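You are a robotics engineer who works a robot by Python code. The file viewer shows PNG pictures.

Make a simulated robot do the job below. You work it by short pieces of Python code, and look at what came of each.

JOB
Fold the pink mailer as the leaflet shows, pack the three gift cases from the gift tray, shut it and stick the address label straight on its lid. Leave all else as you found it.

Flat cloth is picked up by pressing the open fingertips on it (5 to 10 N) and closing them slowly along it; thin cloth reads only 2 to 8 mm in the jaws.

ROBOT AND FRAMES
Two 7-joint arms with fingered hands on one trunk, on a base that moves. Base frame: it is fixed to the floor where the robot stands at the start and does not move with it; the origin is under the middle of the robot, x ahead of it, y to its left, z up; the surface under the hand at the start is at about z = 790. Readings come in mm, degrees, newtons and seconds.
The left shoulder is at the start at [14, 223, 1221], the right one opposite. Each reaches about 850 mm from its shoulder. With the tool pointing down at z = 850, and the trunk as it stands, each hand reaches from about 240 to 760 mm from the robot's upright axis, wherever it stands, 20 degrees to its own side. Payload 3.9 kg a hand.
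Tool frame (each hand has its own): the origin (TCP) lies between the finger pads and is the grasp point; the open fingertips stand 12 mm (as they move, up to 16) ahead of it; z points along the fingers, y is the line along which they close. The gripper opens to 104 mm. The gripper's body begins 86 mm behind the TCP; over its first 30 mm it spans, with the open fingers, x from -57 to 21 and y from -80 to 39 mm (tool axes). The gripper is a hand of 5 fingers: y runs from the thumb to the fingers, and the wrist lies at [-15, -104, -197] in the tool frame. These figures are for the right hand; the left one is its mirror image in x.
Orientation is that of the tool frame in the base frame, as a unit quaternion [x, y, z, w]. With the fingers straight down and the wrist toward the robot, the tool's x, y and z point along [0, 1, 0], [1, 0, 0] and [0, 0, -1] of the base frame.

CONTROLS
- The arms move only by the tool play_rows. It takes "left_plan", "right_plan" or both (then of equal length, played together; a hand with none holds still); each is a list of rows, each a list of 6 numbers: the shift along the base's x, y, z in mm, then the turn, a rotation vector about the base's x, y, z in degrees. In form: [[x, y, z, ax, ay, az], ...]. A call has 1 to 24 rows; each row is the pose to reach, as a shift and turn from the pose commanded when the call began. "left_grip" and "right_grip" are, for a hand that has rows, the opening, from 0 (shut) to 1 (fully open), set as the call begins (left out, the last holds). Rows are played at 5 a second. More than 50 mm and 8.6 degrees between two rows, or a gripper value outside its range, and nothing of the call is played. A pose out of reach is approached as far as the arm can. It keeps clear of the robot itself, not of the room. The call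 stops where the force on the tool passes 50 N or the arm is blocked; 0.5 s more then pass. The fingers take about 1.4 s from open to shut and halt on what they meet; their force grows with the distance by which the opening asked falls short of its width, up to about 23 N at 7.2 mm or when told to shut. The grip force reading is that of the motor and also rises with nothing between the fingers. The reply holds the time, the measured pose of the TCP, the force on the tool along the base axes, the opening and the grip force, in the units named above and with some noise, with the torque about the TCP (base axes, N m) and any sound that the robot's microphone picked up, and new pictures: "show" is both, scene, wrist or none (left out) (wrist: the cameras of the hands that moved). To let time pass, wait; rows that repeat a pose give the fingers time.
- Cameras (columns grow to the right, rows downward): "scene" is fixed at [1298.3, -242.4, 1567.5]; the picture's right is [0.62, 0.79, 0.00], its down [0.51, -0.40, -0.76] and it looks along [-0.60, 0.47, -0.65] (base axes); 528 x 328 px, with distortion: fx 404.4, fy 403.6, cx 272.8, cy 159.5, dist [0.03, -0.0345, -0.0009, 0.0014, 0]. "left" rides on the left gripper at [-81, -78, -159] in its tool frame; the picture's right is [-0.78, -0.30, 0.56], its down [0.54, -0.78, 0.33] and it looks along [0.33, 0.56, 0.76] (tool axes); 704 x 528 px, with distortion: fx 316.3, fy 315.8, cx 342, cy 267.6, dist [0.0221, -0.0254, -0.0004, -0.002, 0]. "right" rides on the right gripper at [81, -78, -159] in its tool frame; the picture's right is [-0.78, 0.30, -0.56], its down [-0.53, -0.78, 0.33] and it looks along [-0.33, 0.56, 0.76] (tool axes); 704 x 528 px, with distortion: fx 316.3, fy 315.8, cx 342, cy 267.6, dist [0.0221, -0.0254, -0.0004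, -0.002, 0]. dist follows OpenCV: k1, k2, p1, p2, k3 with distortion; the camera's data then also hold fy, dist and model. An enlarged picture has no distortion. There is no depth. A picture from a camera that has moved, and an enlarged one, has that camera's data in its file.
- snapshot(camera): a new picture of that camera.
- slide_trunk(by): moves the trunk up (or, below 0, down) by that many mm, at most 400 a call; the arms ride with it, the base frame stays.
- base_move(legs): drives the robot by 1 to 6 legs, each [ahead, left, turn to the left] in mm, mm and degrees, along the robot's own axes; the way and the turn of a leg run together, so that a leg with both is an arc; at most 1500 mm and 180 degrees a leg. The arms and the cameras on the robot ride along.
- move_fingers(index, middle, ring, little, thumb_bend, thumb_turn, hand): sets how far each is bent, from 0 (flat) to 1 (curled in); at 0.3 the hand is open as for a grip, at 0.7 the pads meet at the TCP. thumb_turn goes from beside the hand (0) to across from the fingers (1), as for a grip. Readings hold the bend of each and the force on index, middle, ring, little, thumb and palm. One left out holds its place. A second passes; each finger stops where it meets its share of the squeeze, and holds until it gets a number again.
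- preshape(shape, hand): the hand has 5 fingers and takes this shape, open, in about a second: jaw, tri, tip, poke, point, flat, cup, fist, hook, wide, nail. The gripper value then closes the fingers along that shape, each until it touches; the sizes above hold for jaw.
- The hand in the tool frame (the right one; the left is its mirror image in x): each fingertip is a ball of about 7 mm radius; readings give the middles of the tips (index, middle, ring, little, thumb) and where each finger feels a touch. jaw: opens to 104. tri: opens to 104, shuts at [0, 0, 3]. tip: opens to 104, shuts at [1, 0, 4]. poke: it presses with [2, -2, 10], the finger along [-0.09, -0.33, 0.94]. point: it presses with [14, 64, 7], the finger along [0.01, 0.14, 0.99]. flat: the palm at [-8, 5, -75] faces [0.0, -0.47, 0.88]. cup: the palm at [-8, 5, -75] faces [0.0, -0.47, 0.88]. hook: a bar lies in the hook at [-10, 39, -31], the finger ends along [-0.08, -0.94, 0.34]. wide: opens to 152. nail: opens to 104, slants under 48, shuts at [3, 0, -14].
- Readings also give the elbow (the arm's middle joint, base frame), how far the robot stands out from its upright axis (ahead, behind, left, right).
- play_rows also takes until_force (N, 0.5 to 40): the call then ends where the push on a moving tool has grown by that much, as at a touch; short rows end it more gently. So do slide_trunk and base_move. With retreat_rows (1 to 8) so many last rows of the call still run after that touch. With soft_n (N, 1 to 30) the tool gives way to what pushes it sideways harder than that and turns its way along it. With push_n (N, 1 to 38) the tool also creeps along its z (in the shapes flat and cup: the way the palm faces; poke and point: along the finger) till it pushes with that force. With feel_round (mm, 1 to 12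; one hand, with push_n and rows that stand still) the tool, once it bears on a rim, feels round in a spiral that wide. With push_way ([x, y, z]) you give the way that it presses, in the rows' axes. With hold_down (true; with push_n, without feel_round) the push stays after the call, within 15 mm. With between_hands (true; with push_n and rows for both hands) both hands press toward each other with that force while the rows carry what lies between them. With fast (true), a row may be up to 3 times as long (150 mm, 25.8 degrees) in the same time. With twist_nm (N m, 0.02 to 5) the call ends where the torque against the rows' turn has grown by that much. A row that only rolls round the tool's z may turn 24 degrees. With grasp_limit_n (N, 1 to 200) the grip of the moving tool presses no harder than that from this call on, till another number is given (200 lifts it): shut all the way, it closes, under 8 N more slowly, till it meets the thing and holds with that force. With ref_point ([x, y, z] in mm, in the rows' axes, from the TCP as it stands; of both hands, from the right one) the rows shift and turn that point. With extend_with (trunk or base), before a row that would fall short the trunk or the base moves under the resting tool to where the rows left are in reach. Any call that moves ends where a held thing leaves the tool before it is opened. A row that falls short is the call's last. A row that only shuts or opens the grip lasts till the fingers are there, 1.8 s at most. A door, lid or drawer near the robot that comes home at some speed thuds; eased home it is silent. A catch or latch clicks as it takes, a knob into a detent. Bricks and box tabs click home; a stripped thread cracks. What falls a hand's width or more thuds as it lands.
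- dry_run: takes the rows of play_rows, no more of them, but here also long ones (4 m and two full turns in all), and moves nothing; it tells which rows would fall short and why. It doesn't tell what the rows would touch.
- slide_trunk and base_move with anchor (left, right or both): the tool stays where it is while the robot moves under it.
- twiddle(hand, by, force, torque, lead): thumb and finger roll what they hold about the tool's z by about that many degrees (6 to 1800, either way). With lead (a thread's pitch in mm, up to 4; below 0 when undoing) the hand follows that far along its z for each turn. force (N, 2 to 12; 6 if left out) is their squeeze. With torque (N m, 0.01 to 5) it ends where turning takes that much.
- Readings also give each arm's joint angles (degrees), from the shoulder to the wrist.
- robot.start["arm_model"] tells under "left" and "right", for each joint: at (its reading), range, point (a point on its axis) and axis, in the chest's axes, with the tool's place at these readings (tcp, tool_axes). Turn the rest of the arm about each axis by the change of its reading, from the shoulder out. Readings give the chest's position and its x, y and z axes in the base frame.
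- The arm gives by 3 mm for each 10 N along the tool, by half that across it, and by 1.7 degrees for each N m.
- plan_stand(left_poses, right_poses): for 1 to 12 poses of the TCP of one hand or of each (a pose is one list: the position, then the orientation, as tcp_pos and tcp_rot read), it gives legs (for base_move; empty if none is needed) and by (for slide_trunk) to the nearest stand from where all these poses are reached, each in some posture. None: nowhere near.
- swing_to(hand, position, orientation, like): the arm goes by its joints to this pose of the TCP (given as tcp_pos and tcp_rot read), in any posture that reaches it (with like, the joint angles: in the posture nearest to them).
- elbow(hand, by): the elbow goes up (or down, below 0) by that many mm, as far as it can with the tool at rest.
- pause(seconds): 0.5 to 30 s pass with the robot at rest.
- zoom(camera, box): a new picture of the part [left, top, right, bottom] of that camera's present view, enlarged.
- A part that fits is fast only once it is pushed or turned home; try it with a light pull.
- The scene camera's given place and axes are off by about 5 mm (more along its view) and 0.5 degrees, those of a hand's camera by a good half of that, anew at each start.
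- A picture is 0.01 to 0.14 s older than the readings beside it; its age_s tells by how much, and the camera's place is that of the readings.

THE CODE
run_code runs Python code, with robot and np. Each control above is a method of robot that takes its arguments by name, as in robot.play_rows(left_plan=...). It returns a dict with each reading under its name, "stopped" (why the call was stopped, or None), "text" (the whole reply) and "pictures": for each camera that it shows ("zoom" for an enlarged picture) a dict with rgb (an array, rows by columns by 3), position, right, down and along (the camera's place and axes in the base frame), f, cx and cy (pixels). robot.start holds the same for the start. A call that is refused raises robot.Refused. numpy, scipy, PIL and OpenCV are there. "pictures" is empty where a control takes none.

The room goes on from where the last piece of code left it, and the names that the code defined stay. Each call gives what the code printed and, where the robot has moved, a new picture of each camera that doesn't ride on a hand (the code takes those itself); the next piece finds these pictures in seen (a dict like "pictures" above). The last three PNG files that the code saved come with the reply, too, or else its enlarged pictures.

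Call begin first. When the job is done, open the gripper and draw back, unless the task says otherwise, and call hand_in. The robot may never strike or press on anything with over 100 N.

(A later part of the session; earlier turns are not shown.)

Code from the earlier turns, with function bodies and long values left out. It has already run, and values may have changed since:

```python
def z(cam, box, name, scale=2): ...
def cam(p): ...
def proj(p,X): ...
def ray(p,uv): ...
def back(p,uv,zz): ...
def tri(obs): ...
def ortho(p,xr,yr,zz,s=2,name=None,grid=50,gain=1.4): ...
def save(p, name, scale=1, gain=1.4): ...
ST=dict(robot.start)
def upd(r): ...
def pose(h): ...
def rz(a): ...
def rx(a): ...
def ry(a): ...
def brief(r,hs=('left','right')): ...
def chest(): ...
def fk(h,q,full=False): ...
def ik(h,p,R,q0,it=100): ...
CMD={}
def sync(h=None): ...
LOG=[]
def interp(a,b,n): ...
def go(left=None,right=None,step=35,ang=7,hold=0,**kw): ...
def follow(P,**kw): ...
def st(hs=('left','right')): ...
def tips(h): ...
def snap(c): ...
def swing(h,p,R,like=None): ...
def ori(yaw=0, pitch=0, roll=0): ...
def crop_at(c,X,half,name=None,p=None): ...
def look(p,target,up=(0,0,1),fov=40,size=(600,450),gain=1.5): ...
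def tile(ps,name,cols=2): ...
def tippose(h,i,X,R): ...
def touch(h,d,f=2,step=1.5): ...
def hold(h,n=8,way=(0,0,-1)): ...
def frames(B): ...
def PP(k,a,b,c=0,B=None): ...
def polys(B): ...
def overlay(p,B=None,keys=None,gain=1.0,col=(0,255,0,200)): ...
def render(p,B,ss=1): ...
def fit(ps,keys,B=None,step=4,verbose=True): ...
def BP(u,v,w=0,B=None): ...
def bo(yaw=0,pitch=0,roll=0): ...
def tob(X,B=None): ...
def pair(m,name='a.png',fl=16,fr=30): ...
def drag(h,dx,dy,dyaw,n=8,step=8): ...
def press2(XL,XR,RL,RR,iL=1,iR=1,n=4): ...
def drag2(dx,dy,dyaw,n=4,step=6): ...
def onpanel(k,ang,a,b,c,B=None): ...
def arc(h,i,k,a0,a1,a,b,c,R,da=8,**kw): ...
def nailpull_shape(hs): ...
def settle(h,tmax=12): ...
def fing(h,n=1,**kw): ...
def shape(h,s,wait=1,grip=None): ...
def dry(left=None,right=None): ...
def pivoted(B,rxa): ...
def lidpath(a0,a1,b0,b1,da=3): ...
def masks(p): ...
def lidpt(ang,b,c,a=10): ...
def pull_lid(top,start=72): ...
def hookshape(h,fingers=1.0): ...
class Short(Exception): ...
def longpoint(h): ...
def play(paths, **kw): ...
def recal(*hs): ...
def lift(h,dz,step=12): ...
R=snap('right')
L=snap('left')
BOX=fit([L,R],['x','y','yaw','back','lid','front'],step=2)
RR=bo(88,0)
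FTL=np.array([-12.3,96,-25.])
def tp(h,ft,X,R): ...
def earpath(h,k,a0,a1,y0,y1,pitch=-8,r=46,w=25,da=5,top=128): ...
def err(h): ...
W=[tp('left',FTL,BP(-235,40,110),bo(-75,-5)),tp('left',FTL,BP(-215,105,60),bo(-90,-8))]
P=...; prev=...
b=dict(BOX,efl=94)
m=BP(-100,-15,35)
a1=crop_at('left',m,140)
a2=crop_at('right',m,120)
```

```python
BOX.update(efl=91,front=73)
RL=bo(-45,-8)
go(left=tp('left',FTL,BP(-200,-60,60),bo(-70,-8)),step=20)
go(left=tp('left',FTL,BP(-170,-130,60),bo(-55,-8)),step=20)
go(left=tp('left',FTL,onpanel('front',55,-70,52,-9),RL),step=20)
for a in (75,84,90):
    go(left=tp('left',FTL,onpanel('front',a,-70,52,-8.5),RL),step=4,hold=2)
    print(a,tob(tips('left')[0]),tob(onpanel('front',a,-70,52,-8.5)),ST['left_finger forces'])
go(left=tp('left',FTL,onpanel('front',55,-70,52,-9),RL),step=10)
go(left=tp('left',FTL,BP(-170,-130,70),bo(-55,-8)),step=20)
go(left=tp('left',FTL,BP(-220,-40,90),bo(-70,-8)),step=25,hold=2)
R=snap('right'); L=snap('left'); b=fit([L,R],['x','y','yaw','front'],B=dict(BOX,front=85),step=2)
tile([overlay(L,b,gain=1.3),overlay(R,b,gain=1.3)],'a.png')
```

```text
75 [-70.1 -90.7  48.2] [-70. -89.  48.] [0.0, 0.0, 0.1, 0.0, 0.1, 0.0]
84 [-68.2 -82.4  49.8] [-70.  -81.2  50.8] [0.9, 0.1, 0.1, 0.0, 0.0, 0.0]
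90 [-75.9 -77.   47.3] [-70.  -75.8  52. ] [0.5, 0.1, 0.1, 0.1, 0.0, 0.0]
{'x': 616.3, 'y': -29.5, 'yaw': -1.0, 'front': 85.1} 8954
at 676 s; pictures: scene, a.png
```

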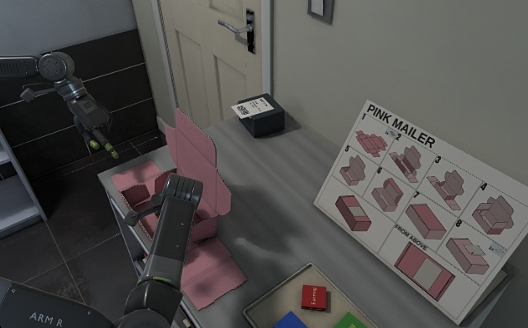

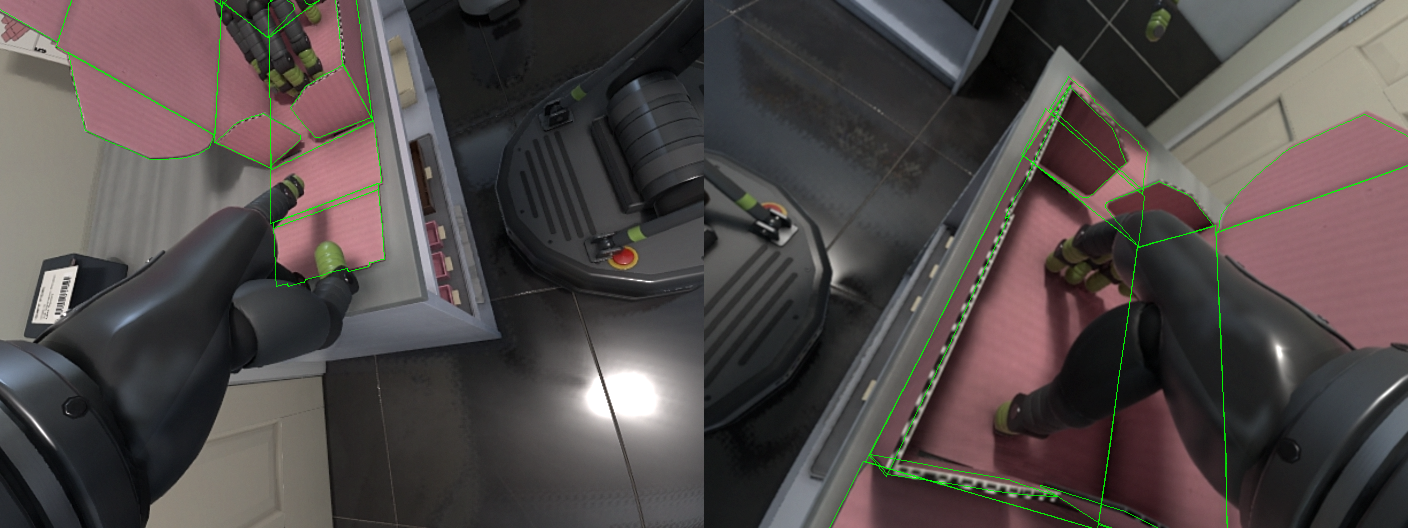

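```python
BOX=b
RL=bo(-92,0)
W=[tp('left',FTL,BP(-215,60,60),bo(-85,-3)),tp('left',FTL,BP(-190,105,45),RL),tp('left',FTL,BP(-88,105,42),RL)]
dry(left=W)
for w in W: go(left=w,step=20)
for a in (76,83,89):
    go(left=tp('left',FTL,onpanel('back',a,-88,45,-8.5),RL),step=4,hold=2)
    R=snap('right'); b=fit([R],['back'],B=dict(BOX,back=a),step=2)
    print(a,tob(tips('left')[0]),tob(onpanel('back',a,-88,45,-8.5)),ST['left_finger forces'])
    if b['back']>83: break
go(left=W[2],step=10); go(left=W[1],step=20); go(left=W[0],step=20)
go(left=tp('left',FTL,BP(-220,-40,90),bo(-70,-8)),step=25,hold=2)
R=snap('right'); L=snap('left'); BOX=fit([L,R],['x','y','yaw','front','back','lid'],B=dict(BOX,back=84),step=2)
tile([overlay(L,gain=1.3),overlay(R,gain=1.3)],'a.png')
```

```text
every row is in reach
left fingertips at the last pose, as now bent (base frame): [[534.0, 76.0, 835.0], [429.0, 104.0, 865.0], [427.0, 118.0, 870.0], [428.0, 131.0, 875.0], [466.0, 74.0, 834.0]]
{'back': 79.0} 5549
76 [-84.4  84.9  43.2] [-88.   86.4  41.6] [0.0, 0.0, 0.0, 0.0, 0.0, 0.1]
{'back': 83.3} 7094
83 [-84.2  81.2  44.5] [-88.   81.2  43.6] [0.2, 0.1, 0.0, 0.0, 0.0, 0.1]
{'x': 616.0, 'y': -30.7, 'yaw': -1.3, 'front': 86.7, 'back': 83.1, 'lid': 6.6} 8541
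at 691 s; pictures: scene, a.png
```

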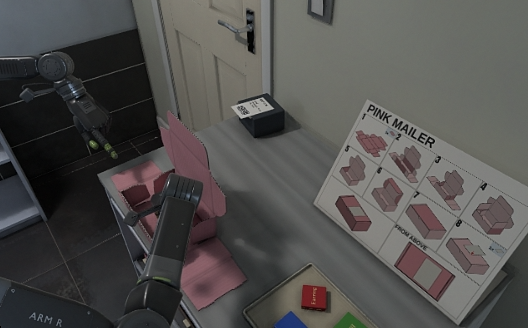

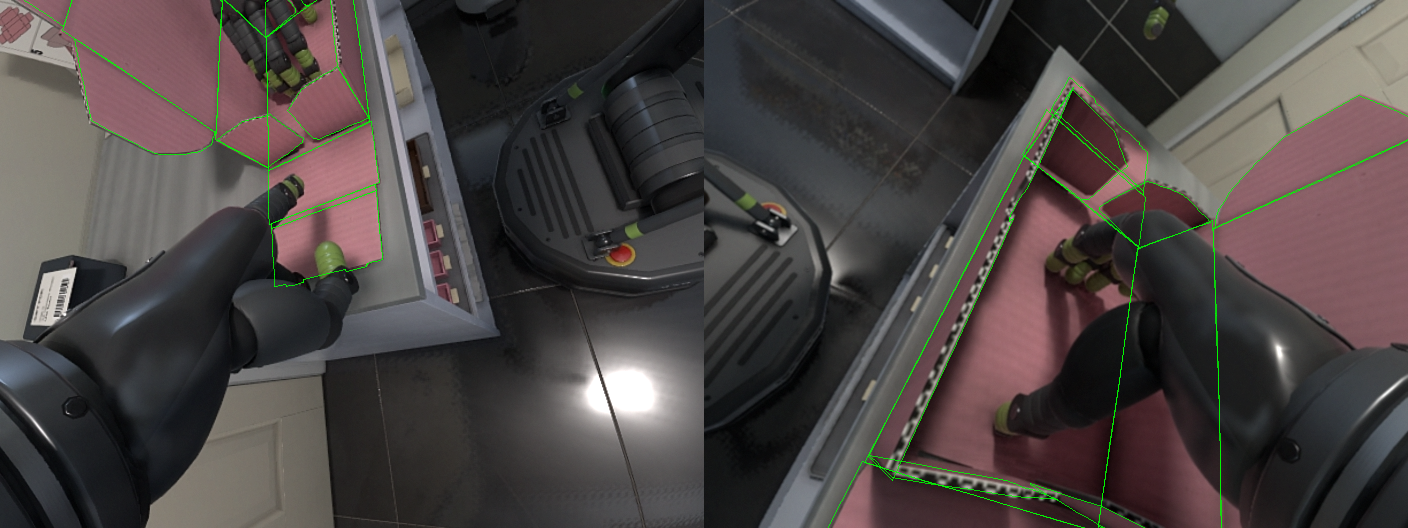

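```python
go(left=(BP(-290,-20,110),bo(-85,0)))
hookshape('left')
RL=bo(-90,2)
go(left=tippose('left',4,BP(-274,0,40),RL)); recal('left')
go(left=tippose('left',4,BP(-274,0,15),RL),step=8)
r=touch('left',[0,0,-16],1.5,1); t0=tob(tips('left')[4]); print(t0,ST['left_finger forces'])
Ud=frames(BOX)['base'][1]
r=touch('left',Ud*20,3,0.9); t0=tob(tips('left')[4]); print(r['stopped'],t0,ST['left_finger forces'],ST['left_contact_force'])
p,Rr=CMD['left']
r=play({'left':[(p,Rr)]*3+[(p+[0,0,2.0*i],Rr) for i in range(1,11)]},push_n=3.5,push_way=list(Ud))
print(r['stopped'],tob(tips('left')[4]),ST['left_contact_force'],ST['left_finger forces'])
m=tips('left')[4]
q=crop_at('left',m,130); save(q,'a.png'); save(snap('right'),'b.png')
```

```text
[[-5.8, -6.6, -57.8], [8.5, -3.0, -46.8], [25.0, -6.9, -56.1], [36.6, -8.3, -62.5], [-1.8, -28.9, -15.5]]
[-271.6    0.9    6.9] [0.1, 0.0, 0.0, 0.0, 0.0, 0.0]
stopped in row 20 (left hand): the force on the tool changed by as much as was asked; the commanded pose now lies on the row's line, as far along as the tool got [-258.8    2.5    9.2] [0.1, 0.1, 0.0, 0.0, 2.1, 0.1] [-2.3, 0.8, -0.8]
None [-256.     0.1   27.6] [-3.1, -0.8, -0.6] [0.0, 0.0, 0.0, 0.0, 2.6, 0.1]
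at 715 s; pictures: scene, a.png, b.png
```

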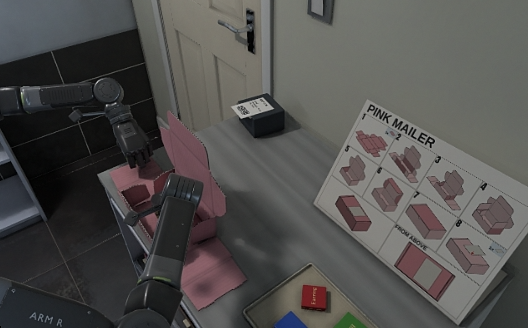

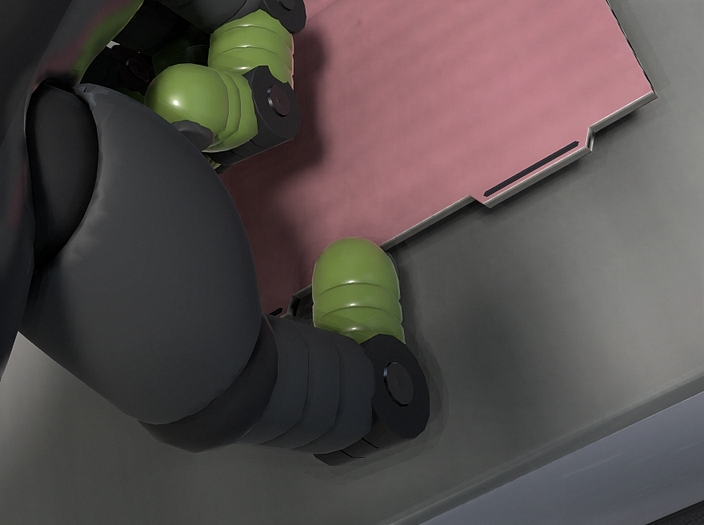

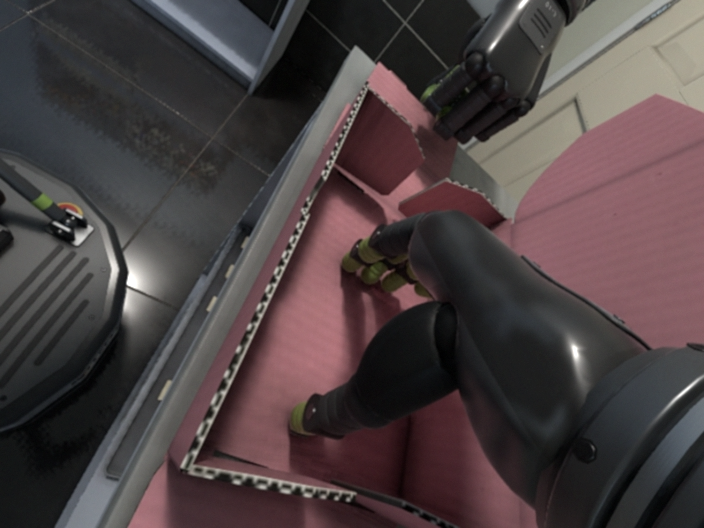

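```python
p,Rr=CMD['left']
r=play({'left':[(p+[0,0,3.0*i],Rr) for i in range(1,9)]},push_n=3,push_way=list(Ud))
t=tob(tips('left')[4]); print(r['stopped'],t,ST['left_contact_force'],ST['left_finger forces'])
go(left=tippose('left',4,BP(-280,0,t[2]),RL),step=6,hold=2)
go(left=tippose('left',4,BP(-290,0,30),RL),step=10,hold=2)
L=snap('left'); R=snap('right')
b=fit([L,R],['sl','pl','il'],B=dict(BOX,sl=5,pl=4,il=4),step=3); print(tob(PP('il',0,68,0,b)))
tile([overlay(L,b,gain=1.3),overlay(R,b,gain=1.3)],'a.png')
```

```text
None [-251.5    2.5   49.9] [0.8, -0.1, -1.0] [0.0, 0.0, 0.0, 0.1, 0.0, 0.1]
{'sl': -3.0, 'pl': 5.9, 'il': 3.8} 7860
[-252.9    0.     4.6]
at 720 s; pictures: scene, a.png
```

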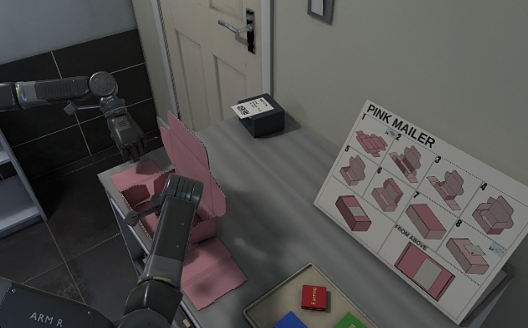

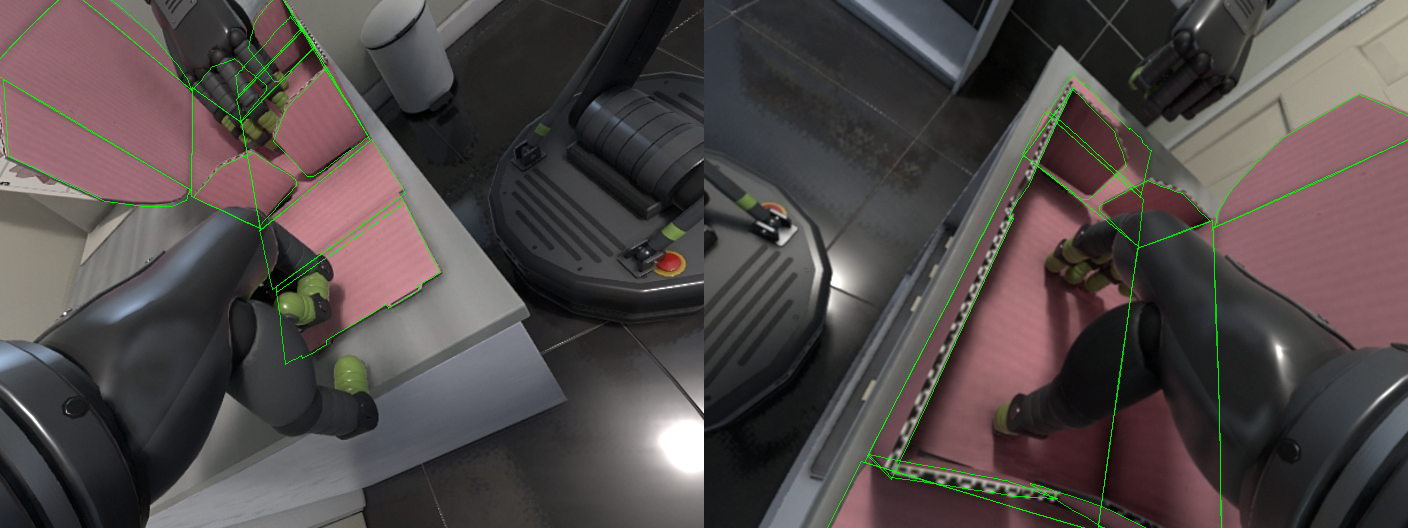

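```python
def naillift(h,s,hmax=80):
    """s=-1 left flap, +1 right flap"""
    U=frames(BOX)['base'][1]*(-s); Rn=bo(90*s,2)
    go(**{h:tippose(h,4,BP(s*274,0,16),Rn)},step=10)
    r=touch(h,[0,0,-16],1.5,1); print(tob(tips(h)[4]),ST[h+'_finger forces'])
    r=touch(h,U*22,3,0.95); t0=tob(tips(h)[4]); print(r['stopped'] is not None,t0,ST[h+'_finger forces'],ST[h+'_contact_force'])
    if r['stopped'] is None: return False
    p,Rr=CMD[h]; Lr=120.
    hs=np.r_[0,0,0,np.cumsum(np.r_[[2,2,3,3,4,4],[5]*15])]; hs=hs[hs<=hmax]
    P=[(p+[0,0,z_]+U*(Lr-np.sqrt(Lr**2-z_**2)),Rr) for z_ in hs]
    r=play({h:P},push_n=3.5,push_way=list(U))
    print(r['stopped'],tob(tips(h)[4]),ST[h+'_contact_force'],ST[h+'_finger forces']); return True
naillift('left',-1,70)
L=snap('left'); R=snap('right'); tile([overlay(L,gain=1.3),overlay(R,gain=1.3)],'a.png')
```

```text
[-274.1    0.3    7.4] [0.1, 0.1, 0.1, 0.2, 0.0, 0.0]
True [-259.7    0.6    6.8] [0.1, 0.1, 0.0, 0.1, 1.7, 0.1] [-0.5, -0.1, 1.2]
None [-233.9   -1.5   74.7] [-0.3, -0.2, -0.5] [0.0, 0.0, 0.1, 0.0, 0.1, 0.0]
at 733 s; pictures: scene, a.png
```

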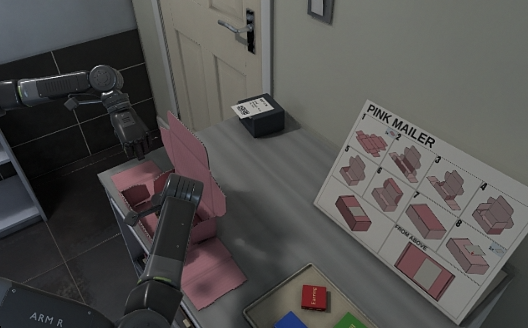

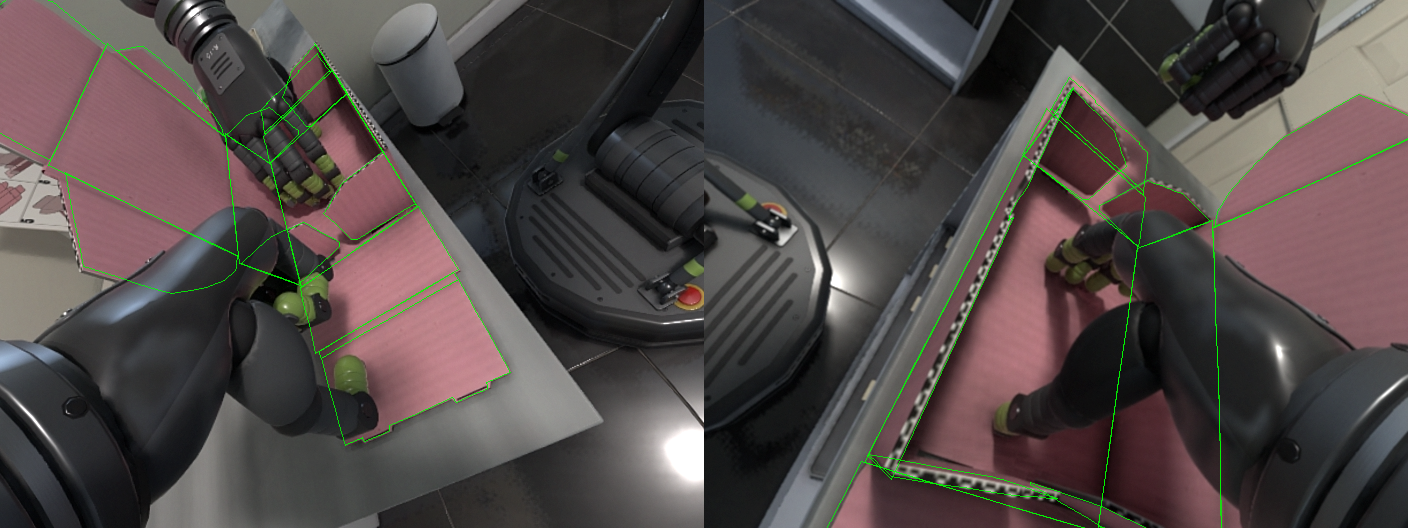

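```python
go(left=(BP(-290,-40,110),bo(-85,0)))
lift('right',12,step=6)
RR=ori(87,0)
p0=BP(24,-40,16); go(right=(p0,RR),step=8,hold=1); print(tob(tips('right')))
go(right=(p0+[0,-12-44,0],RR),step=4,hold=2); print(ST['right_finger forces'])
go(right=(p0+[0,-22,6],RR),step=8,hold=1)
R=snap('right'); L=snap('left'); BOX=fit([L,R],['x','y','yaw','front','back'],B=dict(BOX,y=-74,yaw=0,front=83),step=2)
tile([overlay(L,gain=1.3),overlay(R,gain=1.3)],'a.png')
```

```text
[[-26.1 -46.6  13.7]
 [-26.  -29.8  14.2]
 [-27.1 -14.5  17.5]
 [-25.6   2.   33.6]
 [ 76.8 -44.   15.2]]
[0.0, 0.0, 0.0, 0.0, 0.0, 0.1]
{'x': 614.6, 'y': -71.7, 'yaw': -0.2, 'front': 83.8, 'back': 82.5} 10817
at 744 s; pictures: scene, a.png
```

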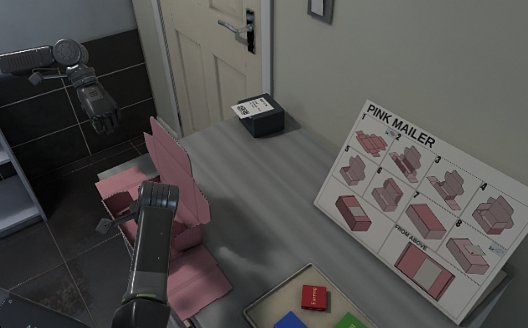

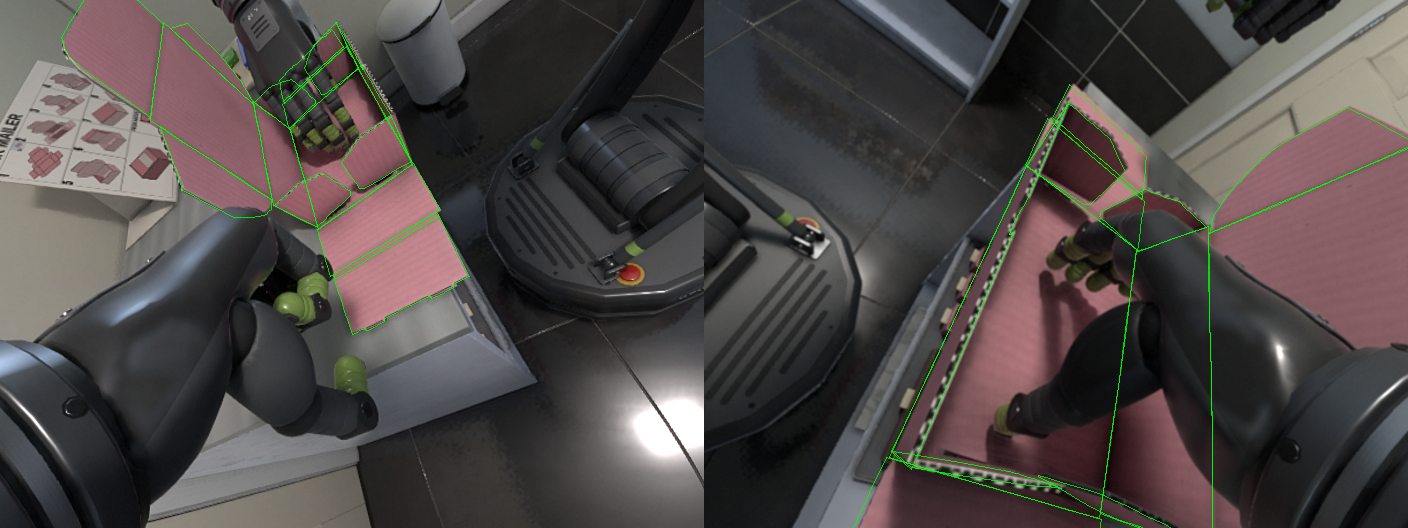

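```python
recal('right')
RR=bo(88,0)
go(right=(BP(28,-8,22),RR),step=10)
r=touch('right',[0,0,-18],3); r=hold('right',16); st('right')
recal('left')
RL=bo(-78,24)
W=[tippose('left',4,BP(-285,-75,60),RL),tippose('left',4,BP(-280,-62,-14),RL),tippose('left',4,BP(-243,-54,-14),RL)]
dry(left=W)
go(left=W[0]); go(left=W[1],step=15,hold=1); print(tips('left')[4],ST['left_finger forces'])
go(left=W[2],step=8,hold=2); print(tips('left')[4],ST['left_finger forces'])
L=snap('left'); overlay(L,gain=1.4).save('a.png')
```

```text
right: p=[640.9 -77.5 802.8] ypr=[87.6  0.8 -0.5] F=[ 0.5 -1.6 14.1] op=87.6 ff=[0.0, 10.6, 0.0, 0.0, 3.9, 0.1] q=[ 36  28 -57  99  66 -64 -38] elb=[ 989 -258  984]
every row is in reach
left fingertips at the last pose, as now bent (base frame): [[376.0, -128.0, 826.0], [380.0, -113.0, 817.0], [370.0, -98.0, 823.0], [364.0, -87.0, 829.0], [371.0, -125.0, 777.0]]
[ 335.3 -133.   776. ] [0.0, 0.0, 0.0, 0.0, 0.0, 0.0]
[ 370.7 -125.7  775.8] [0.0, 0.1, 0.1, 0.1, 0.0, 0.0]
at 758 s; pictures: scene, a.png
```

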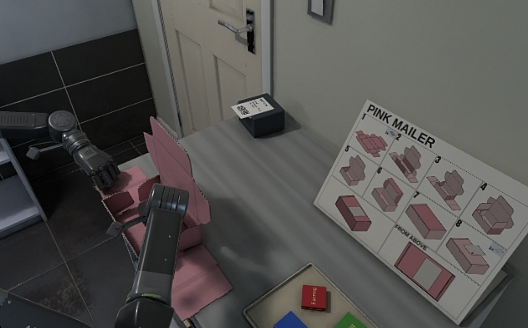

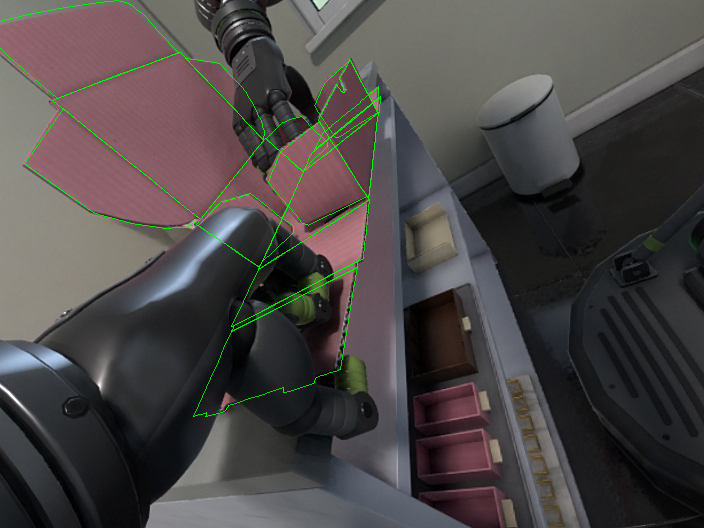

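```python
def sidecfg(k,al,ga=None,B=None):
    b=dict(B or BOX); g=14*np.clip(al/44.,0,1) if ga is None else ga
    b['s'+k]=al; b['p'+k]=g; b['i'+k]=g; return b
def sidepath(h,k,a0,a1,da=3):
    s=-1 if k=='l' else 1; n=int(np.ceil(abs(a1-a0)/da)); P=[]
    for j in range(1,n+1):
        al=a0+(a1-a0)*j/n; f=np.clip((al-6)/22,0,1)
        R_=bo(s*(78+12*f),24-14*np.clip(al/60,0,1))
        P.append(tippose(h,4,PP('i'+k,-54+44*f,57.5-3*f,-10,sidecfg(k,al)),R_))
    return P
prev=-1.5
for a in (6,28,60):
    P=sidepath('left','l',prev,a,da=2.5); r=follow({'left':P+P[-1:]}); prev=a
    print(a,tob(tips('left')[4]),ST['left_finger forces'],ST['left_contact_force'])
R=snap('right'); L=snap('left'); b=sidecfg('l',60); tile([overlay(L,b,gain=1.3),overlay(R,b,gain=1.3)],'a.png')
```

```text
6 [-244.   -53.7    7.1] [0.0, 0.0, 0.1, 0.1, 0.3, 0.1] [-0.1, -0.3, -0.2]
28 [-222.6   -8.3   66.8] [0.0, 0.1, 0.0, 0.0, 1.0, 0.1] [-0.6, -0.3, -0.3]
60 [-157.5   -9.   121.2] [0.1, 0.0, 0.0, 0.0, 0.9, 0.0] [-0.8, 0.1, 0.6]
at 765 s; pictures: scene, a.png
```

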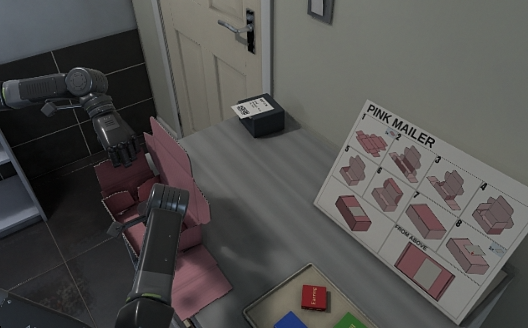

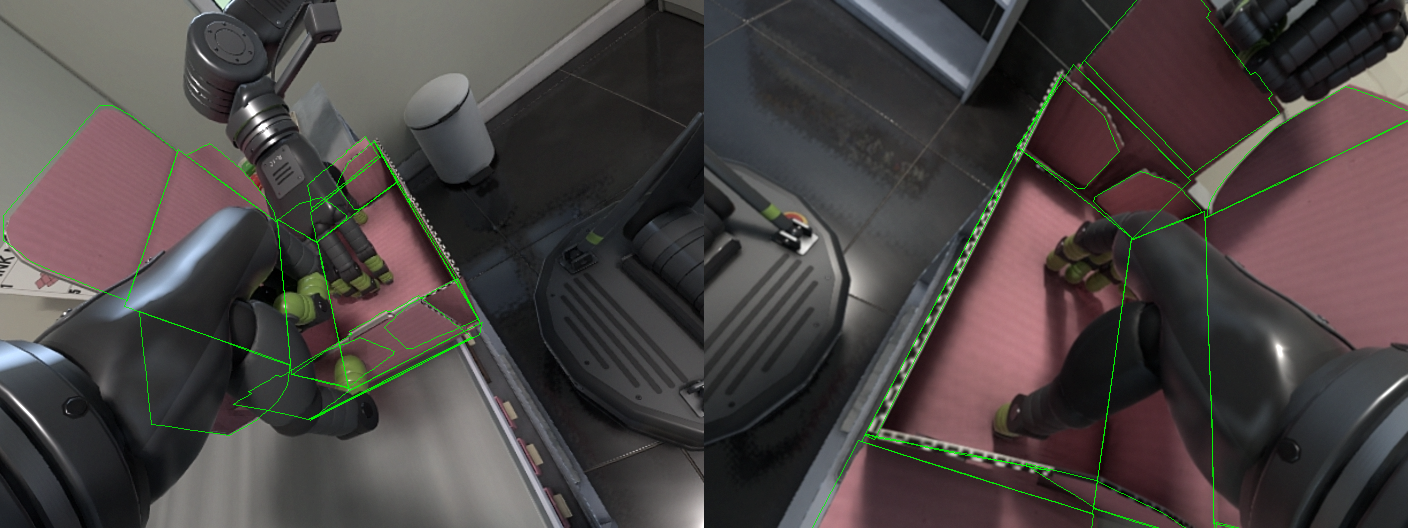

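```python
P=sidepath('left','l',60,90,da=3); RL=P[-1][1]
P+=[tippose('left',4,PP('il',-10,54.5,-10,sidecfg('l',90,g)),RL) for g in (16,18,20,22,22)]
r=follow({'left':P}); print(tob(tips('left')[4]),ST['left_finger forces'],ST['left_contact_force'])
R=snap('right'); L=snap('left'); b=sidecfg('l',90,22); tile([overlay(L,b,gain=1.3),overlay(R,b,gain=1.3)],'b.png')
P=sidepath('left','l',90,40,da=4); r=follow({'left':P})
go(left=(BP(-270,-20,150),bo(-88,0)),step=20)
shape('left','jaw',grip=0.55); print(ST['left_fingertips'])
R=snap('right'); L=snap('left'); b=fit([L,R],['sl','pl','il'],B=sidecfg('l',53,6),step=3); tile([overlay(L,b,gain=1.3),overlay(R,b,gain=1.3)],'a.png')
```

```text
[-76.5 -10.2 121.7] [0.0, 0.1, 0.0, 0.0, 1.7, 0.0] [-1.3, -0.2, 0.1]
[[-5.4, 35.0, 3.9], [10.5, 35.7, 3.9], [27.1, 36.9, -0.1], [42.5, 34.9, -10.2], [-0.4, -36.1, 3.3]]
{'sl': 55.2, 'pl': 2.5, 'il': 3.4} 12619
at 777 s; pictures: scene, b.png, a.png
```

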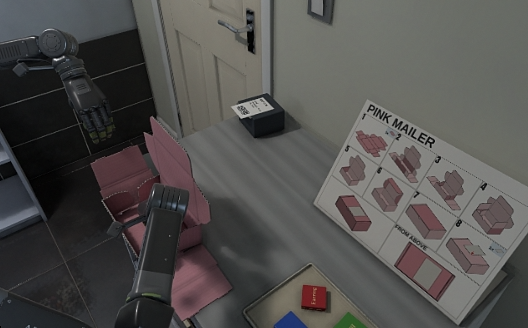

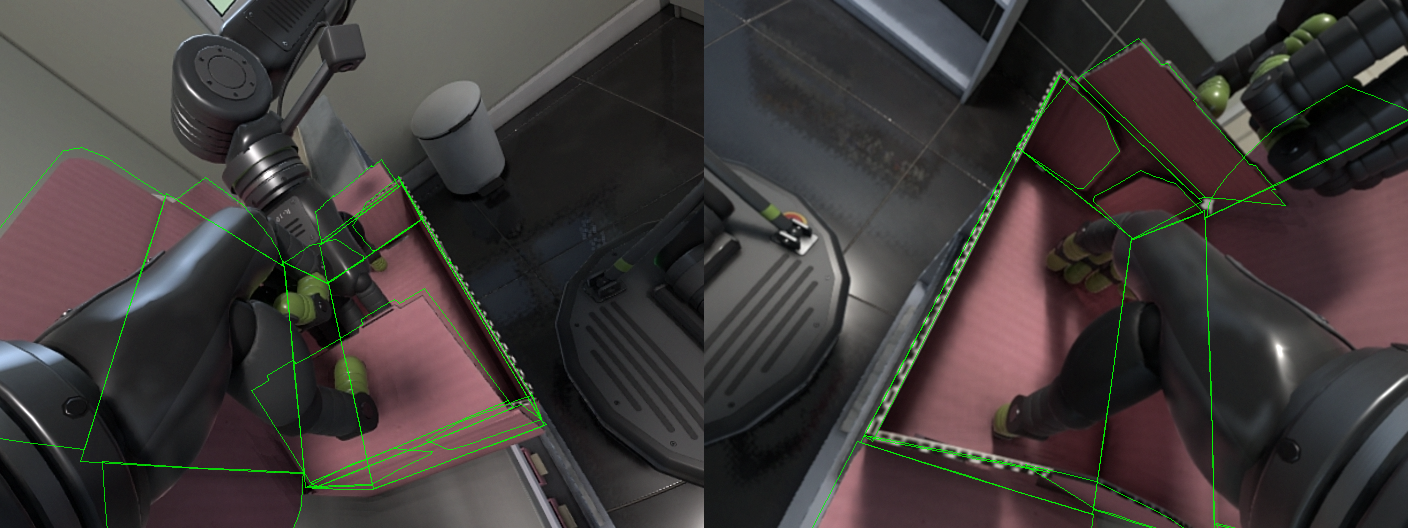

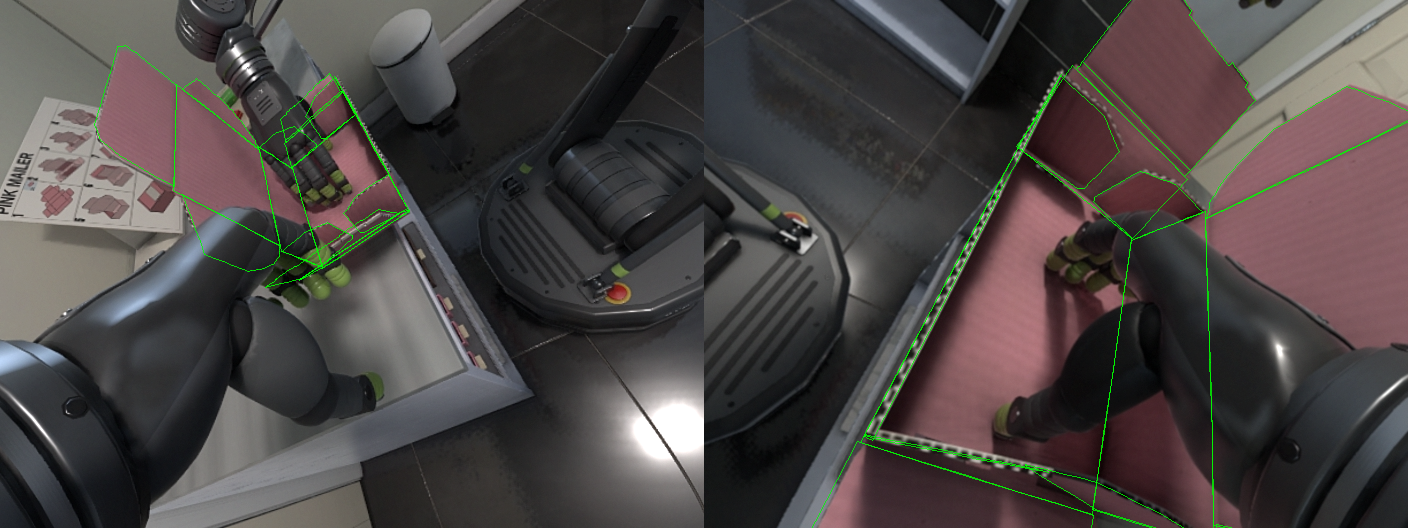

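```python
BOX.update(sl=55,pl=3,il=3)
lift('right',14,step=6)
upd(robot.play_rows(right_plan=[[0]*6]*4,right_grip=0.42)); settle('right')
go(right=(BP(52,-8,22),bo(88,0)),step=8)
r=touch('right',[0,0,-18],3); r=hold('right',15); st('right'); print(tob(tips('right'))[[1,4]])
recal('left')
FJ=np.array([10.5,35.7,3.9])
def rollpose(h,k,al,ga,b=55,c=-8.5,v=0):
    s=-1 if k=='l' else 1
    return tp(h,FJ*[-s,1,1],PP('i'+k,v,b,c,sidecfg(k,al,ga)),bo(90*s,0))
def rollpath(h,k,K):
    P=[]
    for A,B_ in zip(K[:-1],K[1:]):
        n=int(np.ceil(max(abs(B_[0]-A[0])/3,abs(B_[1]-A[1])/3.5,1)))
        for j in range(1,n+1): P.append(rollpose(h,k,*(np.array(A)+(np.array(B_)-A)*j/n)))
    return P
K=[(48,3,56,-28),(58,8,56,-17),(70,14,56,-12),(90,14,55,-9),(90,45,54,-8.5)]
go(left=(rollpose('left','l',*K[0])[0]+[-15,0,30],bo(-90,0)))
go(left=rollpose('left','l',*K[0]),step=12)
for i in range(len(K)-1):
    P=rollpath('left','l',K[i:i+2]); r=follow({'left':P+P[-1:]}); print(K[i+1],tob(tips('left')[1]),ST['left_finger forces'],ST['left_contact_force'])
R=snap('right'); L=snap('left'); b=sidecfg('l',90,45); tile([overlay(L,b,gain=1.3),overlay(R,b,gain=1.3)],'a.png')
```

```text
right: p=[665.3 -80.9 805.1] ypr=[87.7  0.2 -0.1] F=[ 1.2 -1.1 17.7] op=44.2 ff=[0.7, 2.9, 0.0, 0.0, 13.0, 0.1] q=[ 35  32 -56 101  68 -65 -39] elb=[1003 -264  989]
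[[21.3  3.1  9. ]
 [81.4 -9.4  9.9]]
(58, 8, 56, -17) [-181.7   -0.6  115.1] [0.0, 0.3, 0.1, 0.1, 0.0, 0.0] [-0.5, 0.2, 0.5]
(70, 14, 56, -12) [-138.8    0.1  130. ] [0.0, 0.3, 0.0, 0.1, 0.0, 0.1] [-0.5, -0.3, -0.1]
(90, 14, 55, -9) [-88.9   2.  129.7] [0.0, 1.0, 0.0, 0.0, 0.1, 0.0] [-1.4, 0.0, -0.1]
(90, 45, 54, -8.5) [-47.6   0.3  84.4] [0.8, 0.8, 0.1, 0.1, 0.1, 0.0] [-0.6, -0.6, 1.4]
at 801 s; pictures: scene, a.png
```

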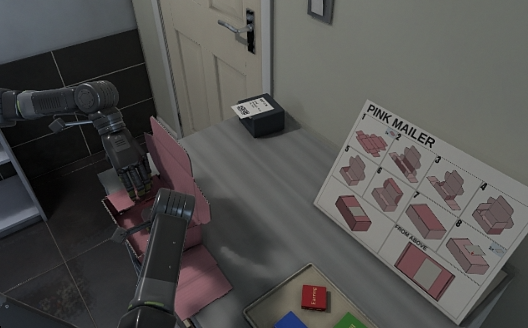

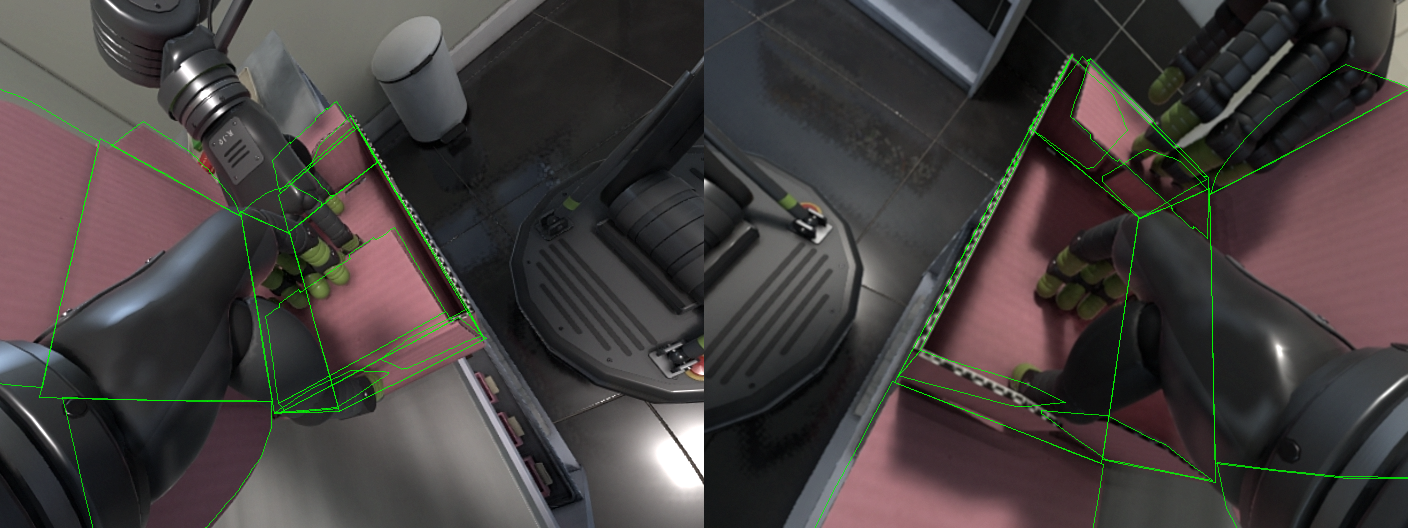

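```python
for g0,g1 in((45,50),(50,55),(55,62)):
    P=rollpath('left','l',[(90,g0,54,-8.5),(90,g1,54,-8.5)]); r=follow({'left':P+P[-1:]*2}); print(g1,tob(tips('left'))[[1,4]].ravel(),ST['left_finger forces'],ST['left_contact_force'])
b=sidecfg('l',90,62); m=BP(-95,-20,50)
a1=crop_at('left',m,150); a2=crop_at('right',m,130)
tile([overlay(a1,b,gain=1.5,col=(0,255,0,110)),overlay(a2,b,gain=1.9,col=(0,255,0,110))],'a.png')
```

```text
50 [ -47.7   -0.3   74.8 -121.7  -11.7   75.2] [0.1, 1.9, 0.0, 0.0, 0.0, 0.1] [-0.7, -2.2, 1.7]
55 [ -49.2    0.7   64.2 -123.2  -10.7   64.6] [0.0, 2.4, 0.1, 0.1, 0.0, 0.0] [0.2, -0.7, 2.6]
62 [ -53.2    0.5   53.  -127.2  -10.9   53.4] [0.1, 2.1, 0.0, 0.1, 0.0, 0.1] [1.0, -0.9, 2.9]
at 804 s; pictures: scene, a.png
```

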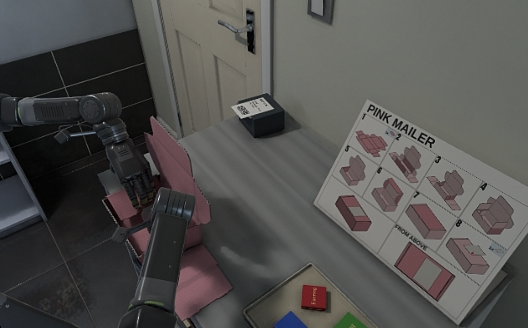

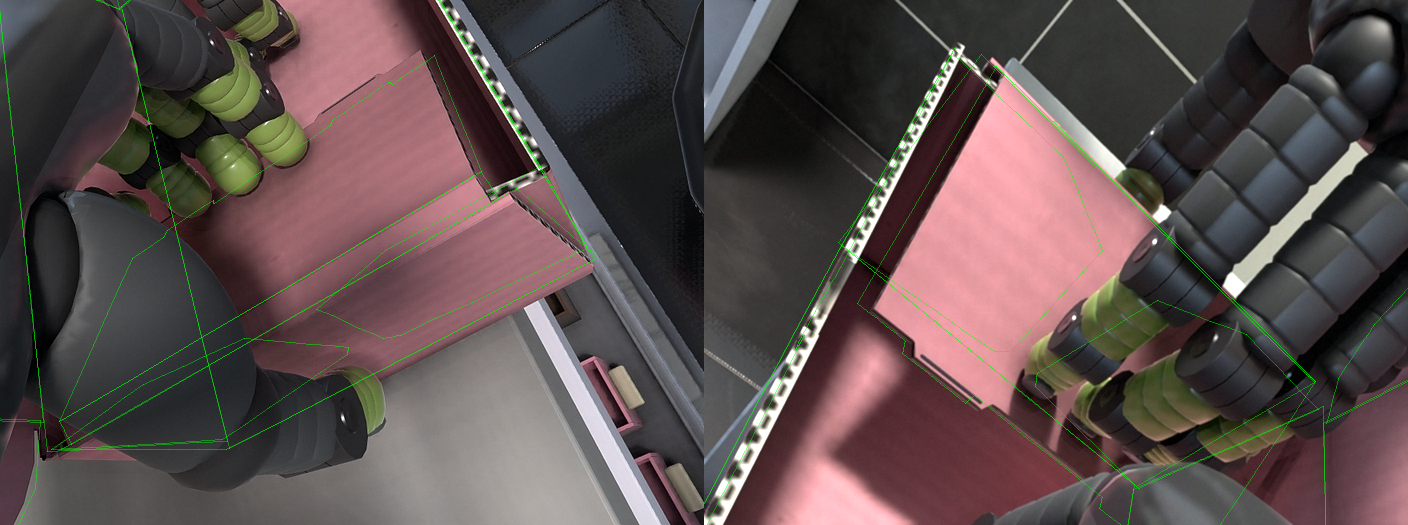

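```python
def closestep(h,k,beta,b=53,st_=118.5,v=-10.5,**kw):
    s=-1 if k=='l' else 1
    f=tob(PP('i'+k,0,b,-8.5,sidecfg(k,90,beta/2))); sf=abs(f[0]); D=st_-sf; g=float(np.clip((D-15)/103,0,1))
    tgt=(BP(s*(sf+st_)/2,v,f[2]+3.9),bo(90*s,0))
    r=play({h:interp(CMD[h],tgt,3)+[tgt]*3},**{h+'_grip':g},**kw)
    print(beta,round(g,2),r['stopped'],tob(tips(h))[[1,4]].ravel(),ST[h+'_finger forces'],ST[h+'_contact_force'])
for be in (132,141,150,158): closestep('left','l',be)
b=sidecfg('l',90,79); m=BP(-95,-20,40)
a1=crop_at('left',m,150); a2=crop_at('right',m,130)
tile([overlay(a1,b,gain=1.5,col=(0,255,0,110)),overlay(a2,b,gain=1.9,col=(0,255,0,110))],'a.png')
```

```text
132 0.45 None [ -58.7    1.5   44.2 -119.    -9.3   44.6] [1.3, 0.1, 0.8, 0.0, 2.0, 0.0] [-0.9, -0.3, 2.2]
141 0.4 None [ -61.2    1.5   37.5 -117.9   -8.6   39.5] [1.5, 0.5, 0.1, 0.1, 0.4, 0.0] [0.3, 0.1, 2.6]
150 0.34 None [ -69.4    1.    31.1 -119.8  -10.1   31.5] [1.5, 0.1, 0.0, 0.0, 0.8, 0.0] [-1.0, 0.2, 2.1]
158 0.28 None [ -73.5   -0.3   28.1 -118.2  -12.4   28.9] [1.1, 0.0, 0.0, 0.0, 0.7, 0.0] [0.3, -0.3, 1.4]
at 812 s; pictures: scene, a.png
```

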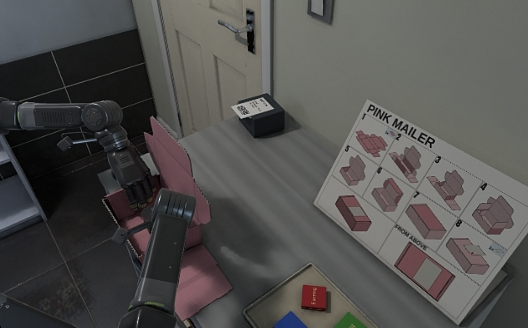

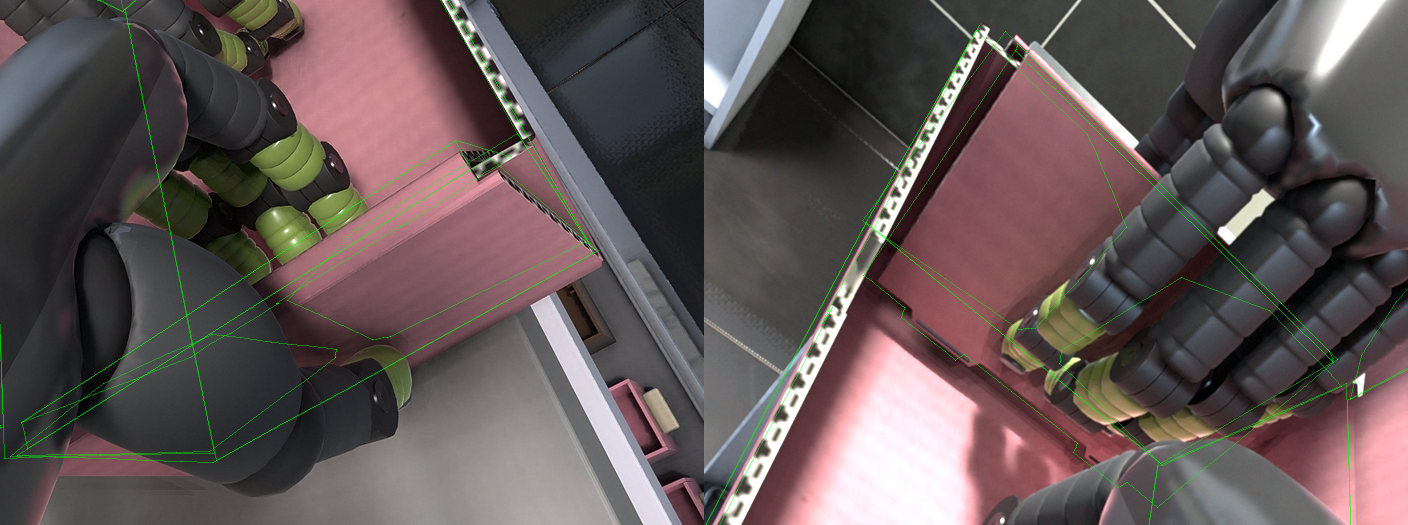

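```python
for be in (166,173,180): closestep('left','l',be,b=52)
print(LOG[-1][-500:])
r=play({'left':[CMD['left']]*4},left_grip=0.02,grasp_limit_n=10); print(ST['left_opening'],ST['left_finger forces'],ST['left_contact_force']); print(LOG[-1][-400:])
b=sidecfg('l',90,90); m=BP(-95,-20,30)
a1=crop_at('left',m,150); a2=crop_at('right',m,130)
tile([overlay(a1,b,gain=1.5,col=(0,255,0,110)),overlay(a2,b,gain=1.9,col=(0,255,0,110))],'a.png')
```

```text
166 0.22 None [ -80.9    1.2   22.7 -117.2   -9.2   25.1] [0.9, 0.2, 0.0, 0.1, 0.7, 0.1] [-0.3, 0.2, 1.4]
173 0.16 None [ -85.6    0.2   21.9 -116.1  -10.9   23.3] [1.3, 0.0, 0.0, 0.0, 1.5, 0.0] [-0.8, -0.3, 0.6]
180 0.1 None [ -94.5    0.6   19.3 -114.5  -10.3   20.7] [2.7, 1.1, 0.0, 0.5, 4.2, 0.0] [-0.7, -0.2, 1.5]
uch: [[10.5, 26.5, 11.7], [-7.2, 27.4, 12.3], -, -, [2.9, -27.5, 10.9]]
right_joint angles: [35.3, 31.6, -56.1, 100.3, 68.6, -64.8, -39.7]
right_elbow: [1002.5, -264.6, 991.5]
left joints allow a turn about the tool's z of: [160.0, -150.0]
trunk travel left (down, up): [-334.0, 57.0]
robot x, y, heading: [623.5, -448.5, 90.0]
stands out: [435.0, 346.0, 501.0, 458.0]
chest position: [620.2, -476.3, 1220.6]
chest axes: [[0.0028, 0.9999, -0.0126], [-1.0, 0.0028, -0.0006], [-0.0005, 0.0126, 0.9999]]
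10.2 [4.4, 1.7, 0.0, 0.5, 6.9, 0.1] [-0.2, -0.2, 1.6]
1.6, -56.1, 100.3, 68.6, -64.8, -39.7]
right_elbow: [1002.5, -264.6, 991.5]
left joints allow a turn about the tool's z of: [160.0, -150.0]
trunk travel left (down, up): [-334.0, 57.0]
robot x, y, heading: [623.5, -448.5, 90.0]
stands out: [435.0, 346.0, 501.0, 458.0]
chest position: [620.2, -476.2, 1220.6]
chest axes: [[0.0028, 0.9999, -0.0126], [-1.0, 0.0028, -0.0006], [-0.0005, 0.0126, 0.9999]]
at 818 s; pictures: scene, a.png
```

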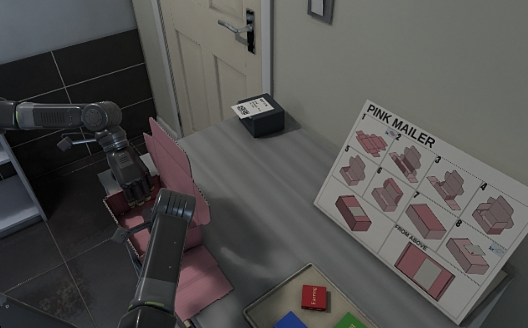

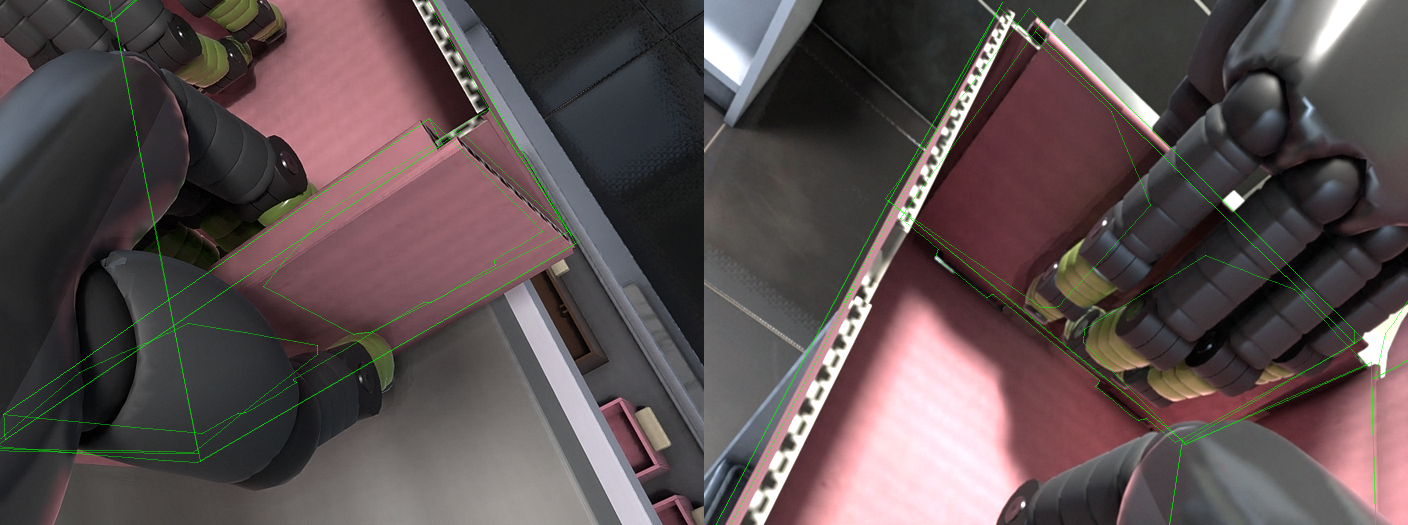

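```python
for t in LOG[-5:]:
    print([l for l in t.split('\n') if not l.startswith(('left_','right_','chest','stands','robot x','trunk','time','left j','right j'))])
m=BP(-102,-33,3); a2=crop_at('right',m,58); save(a2,'a.png',1.3,2.6)
```

```text
[]
[]
[]
[]
[]
at 818 s; pictures: a.png
```

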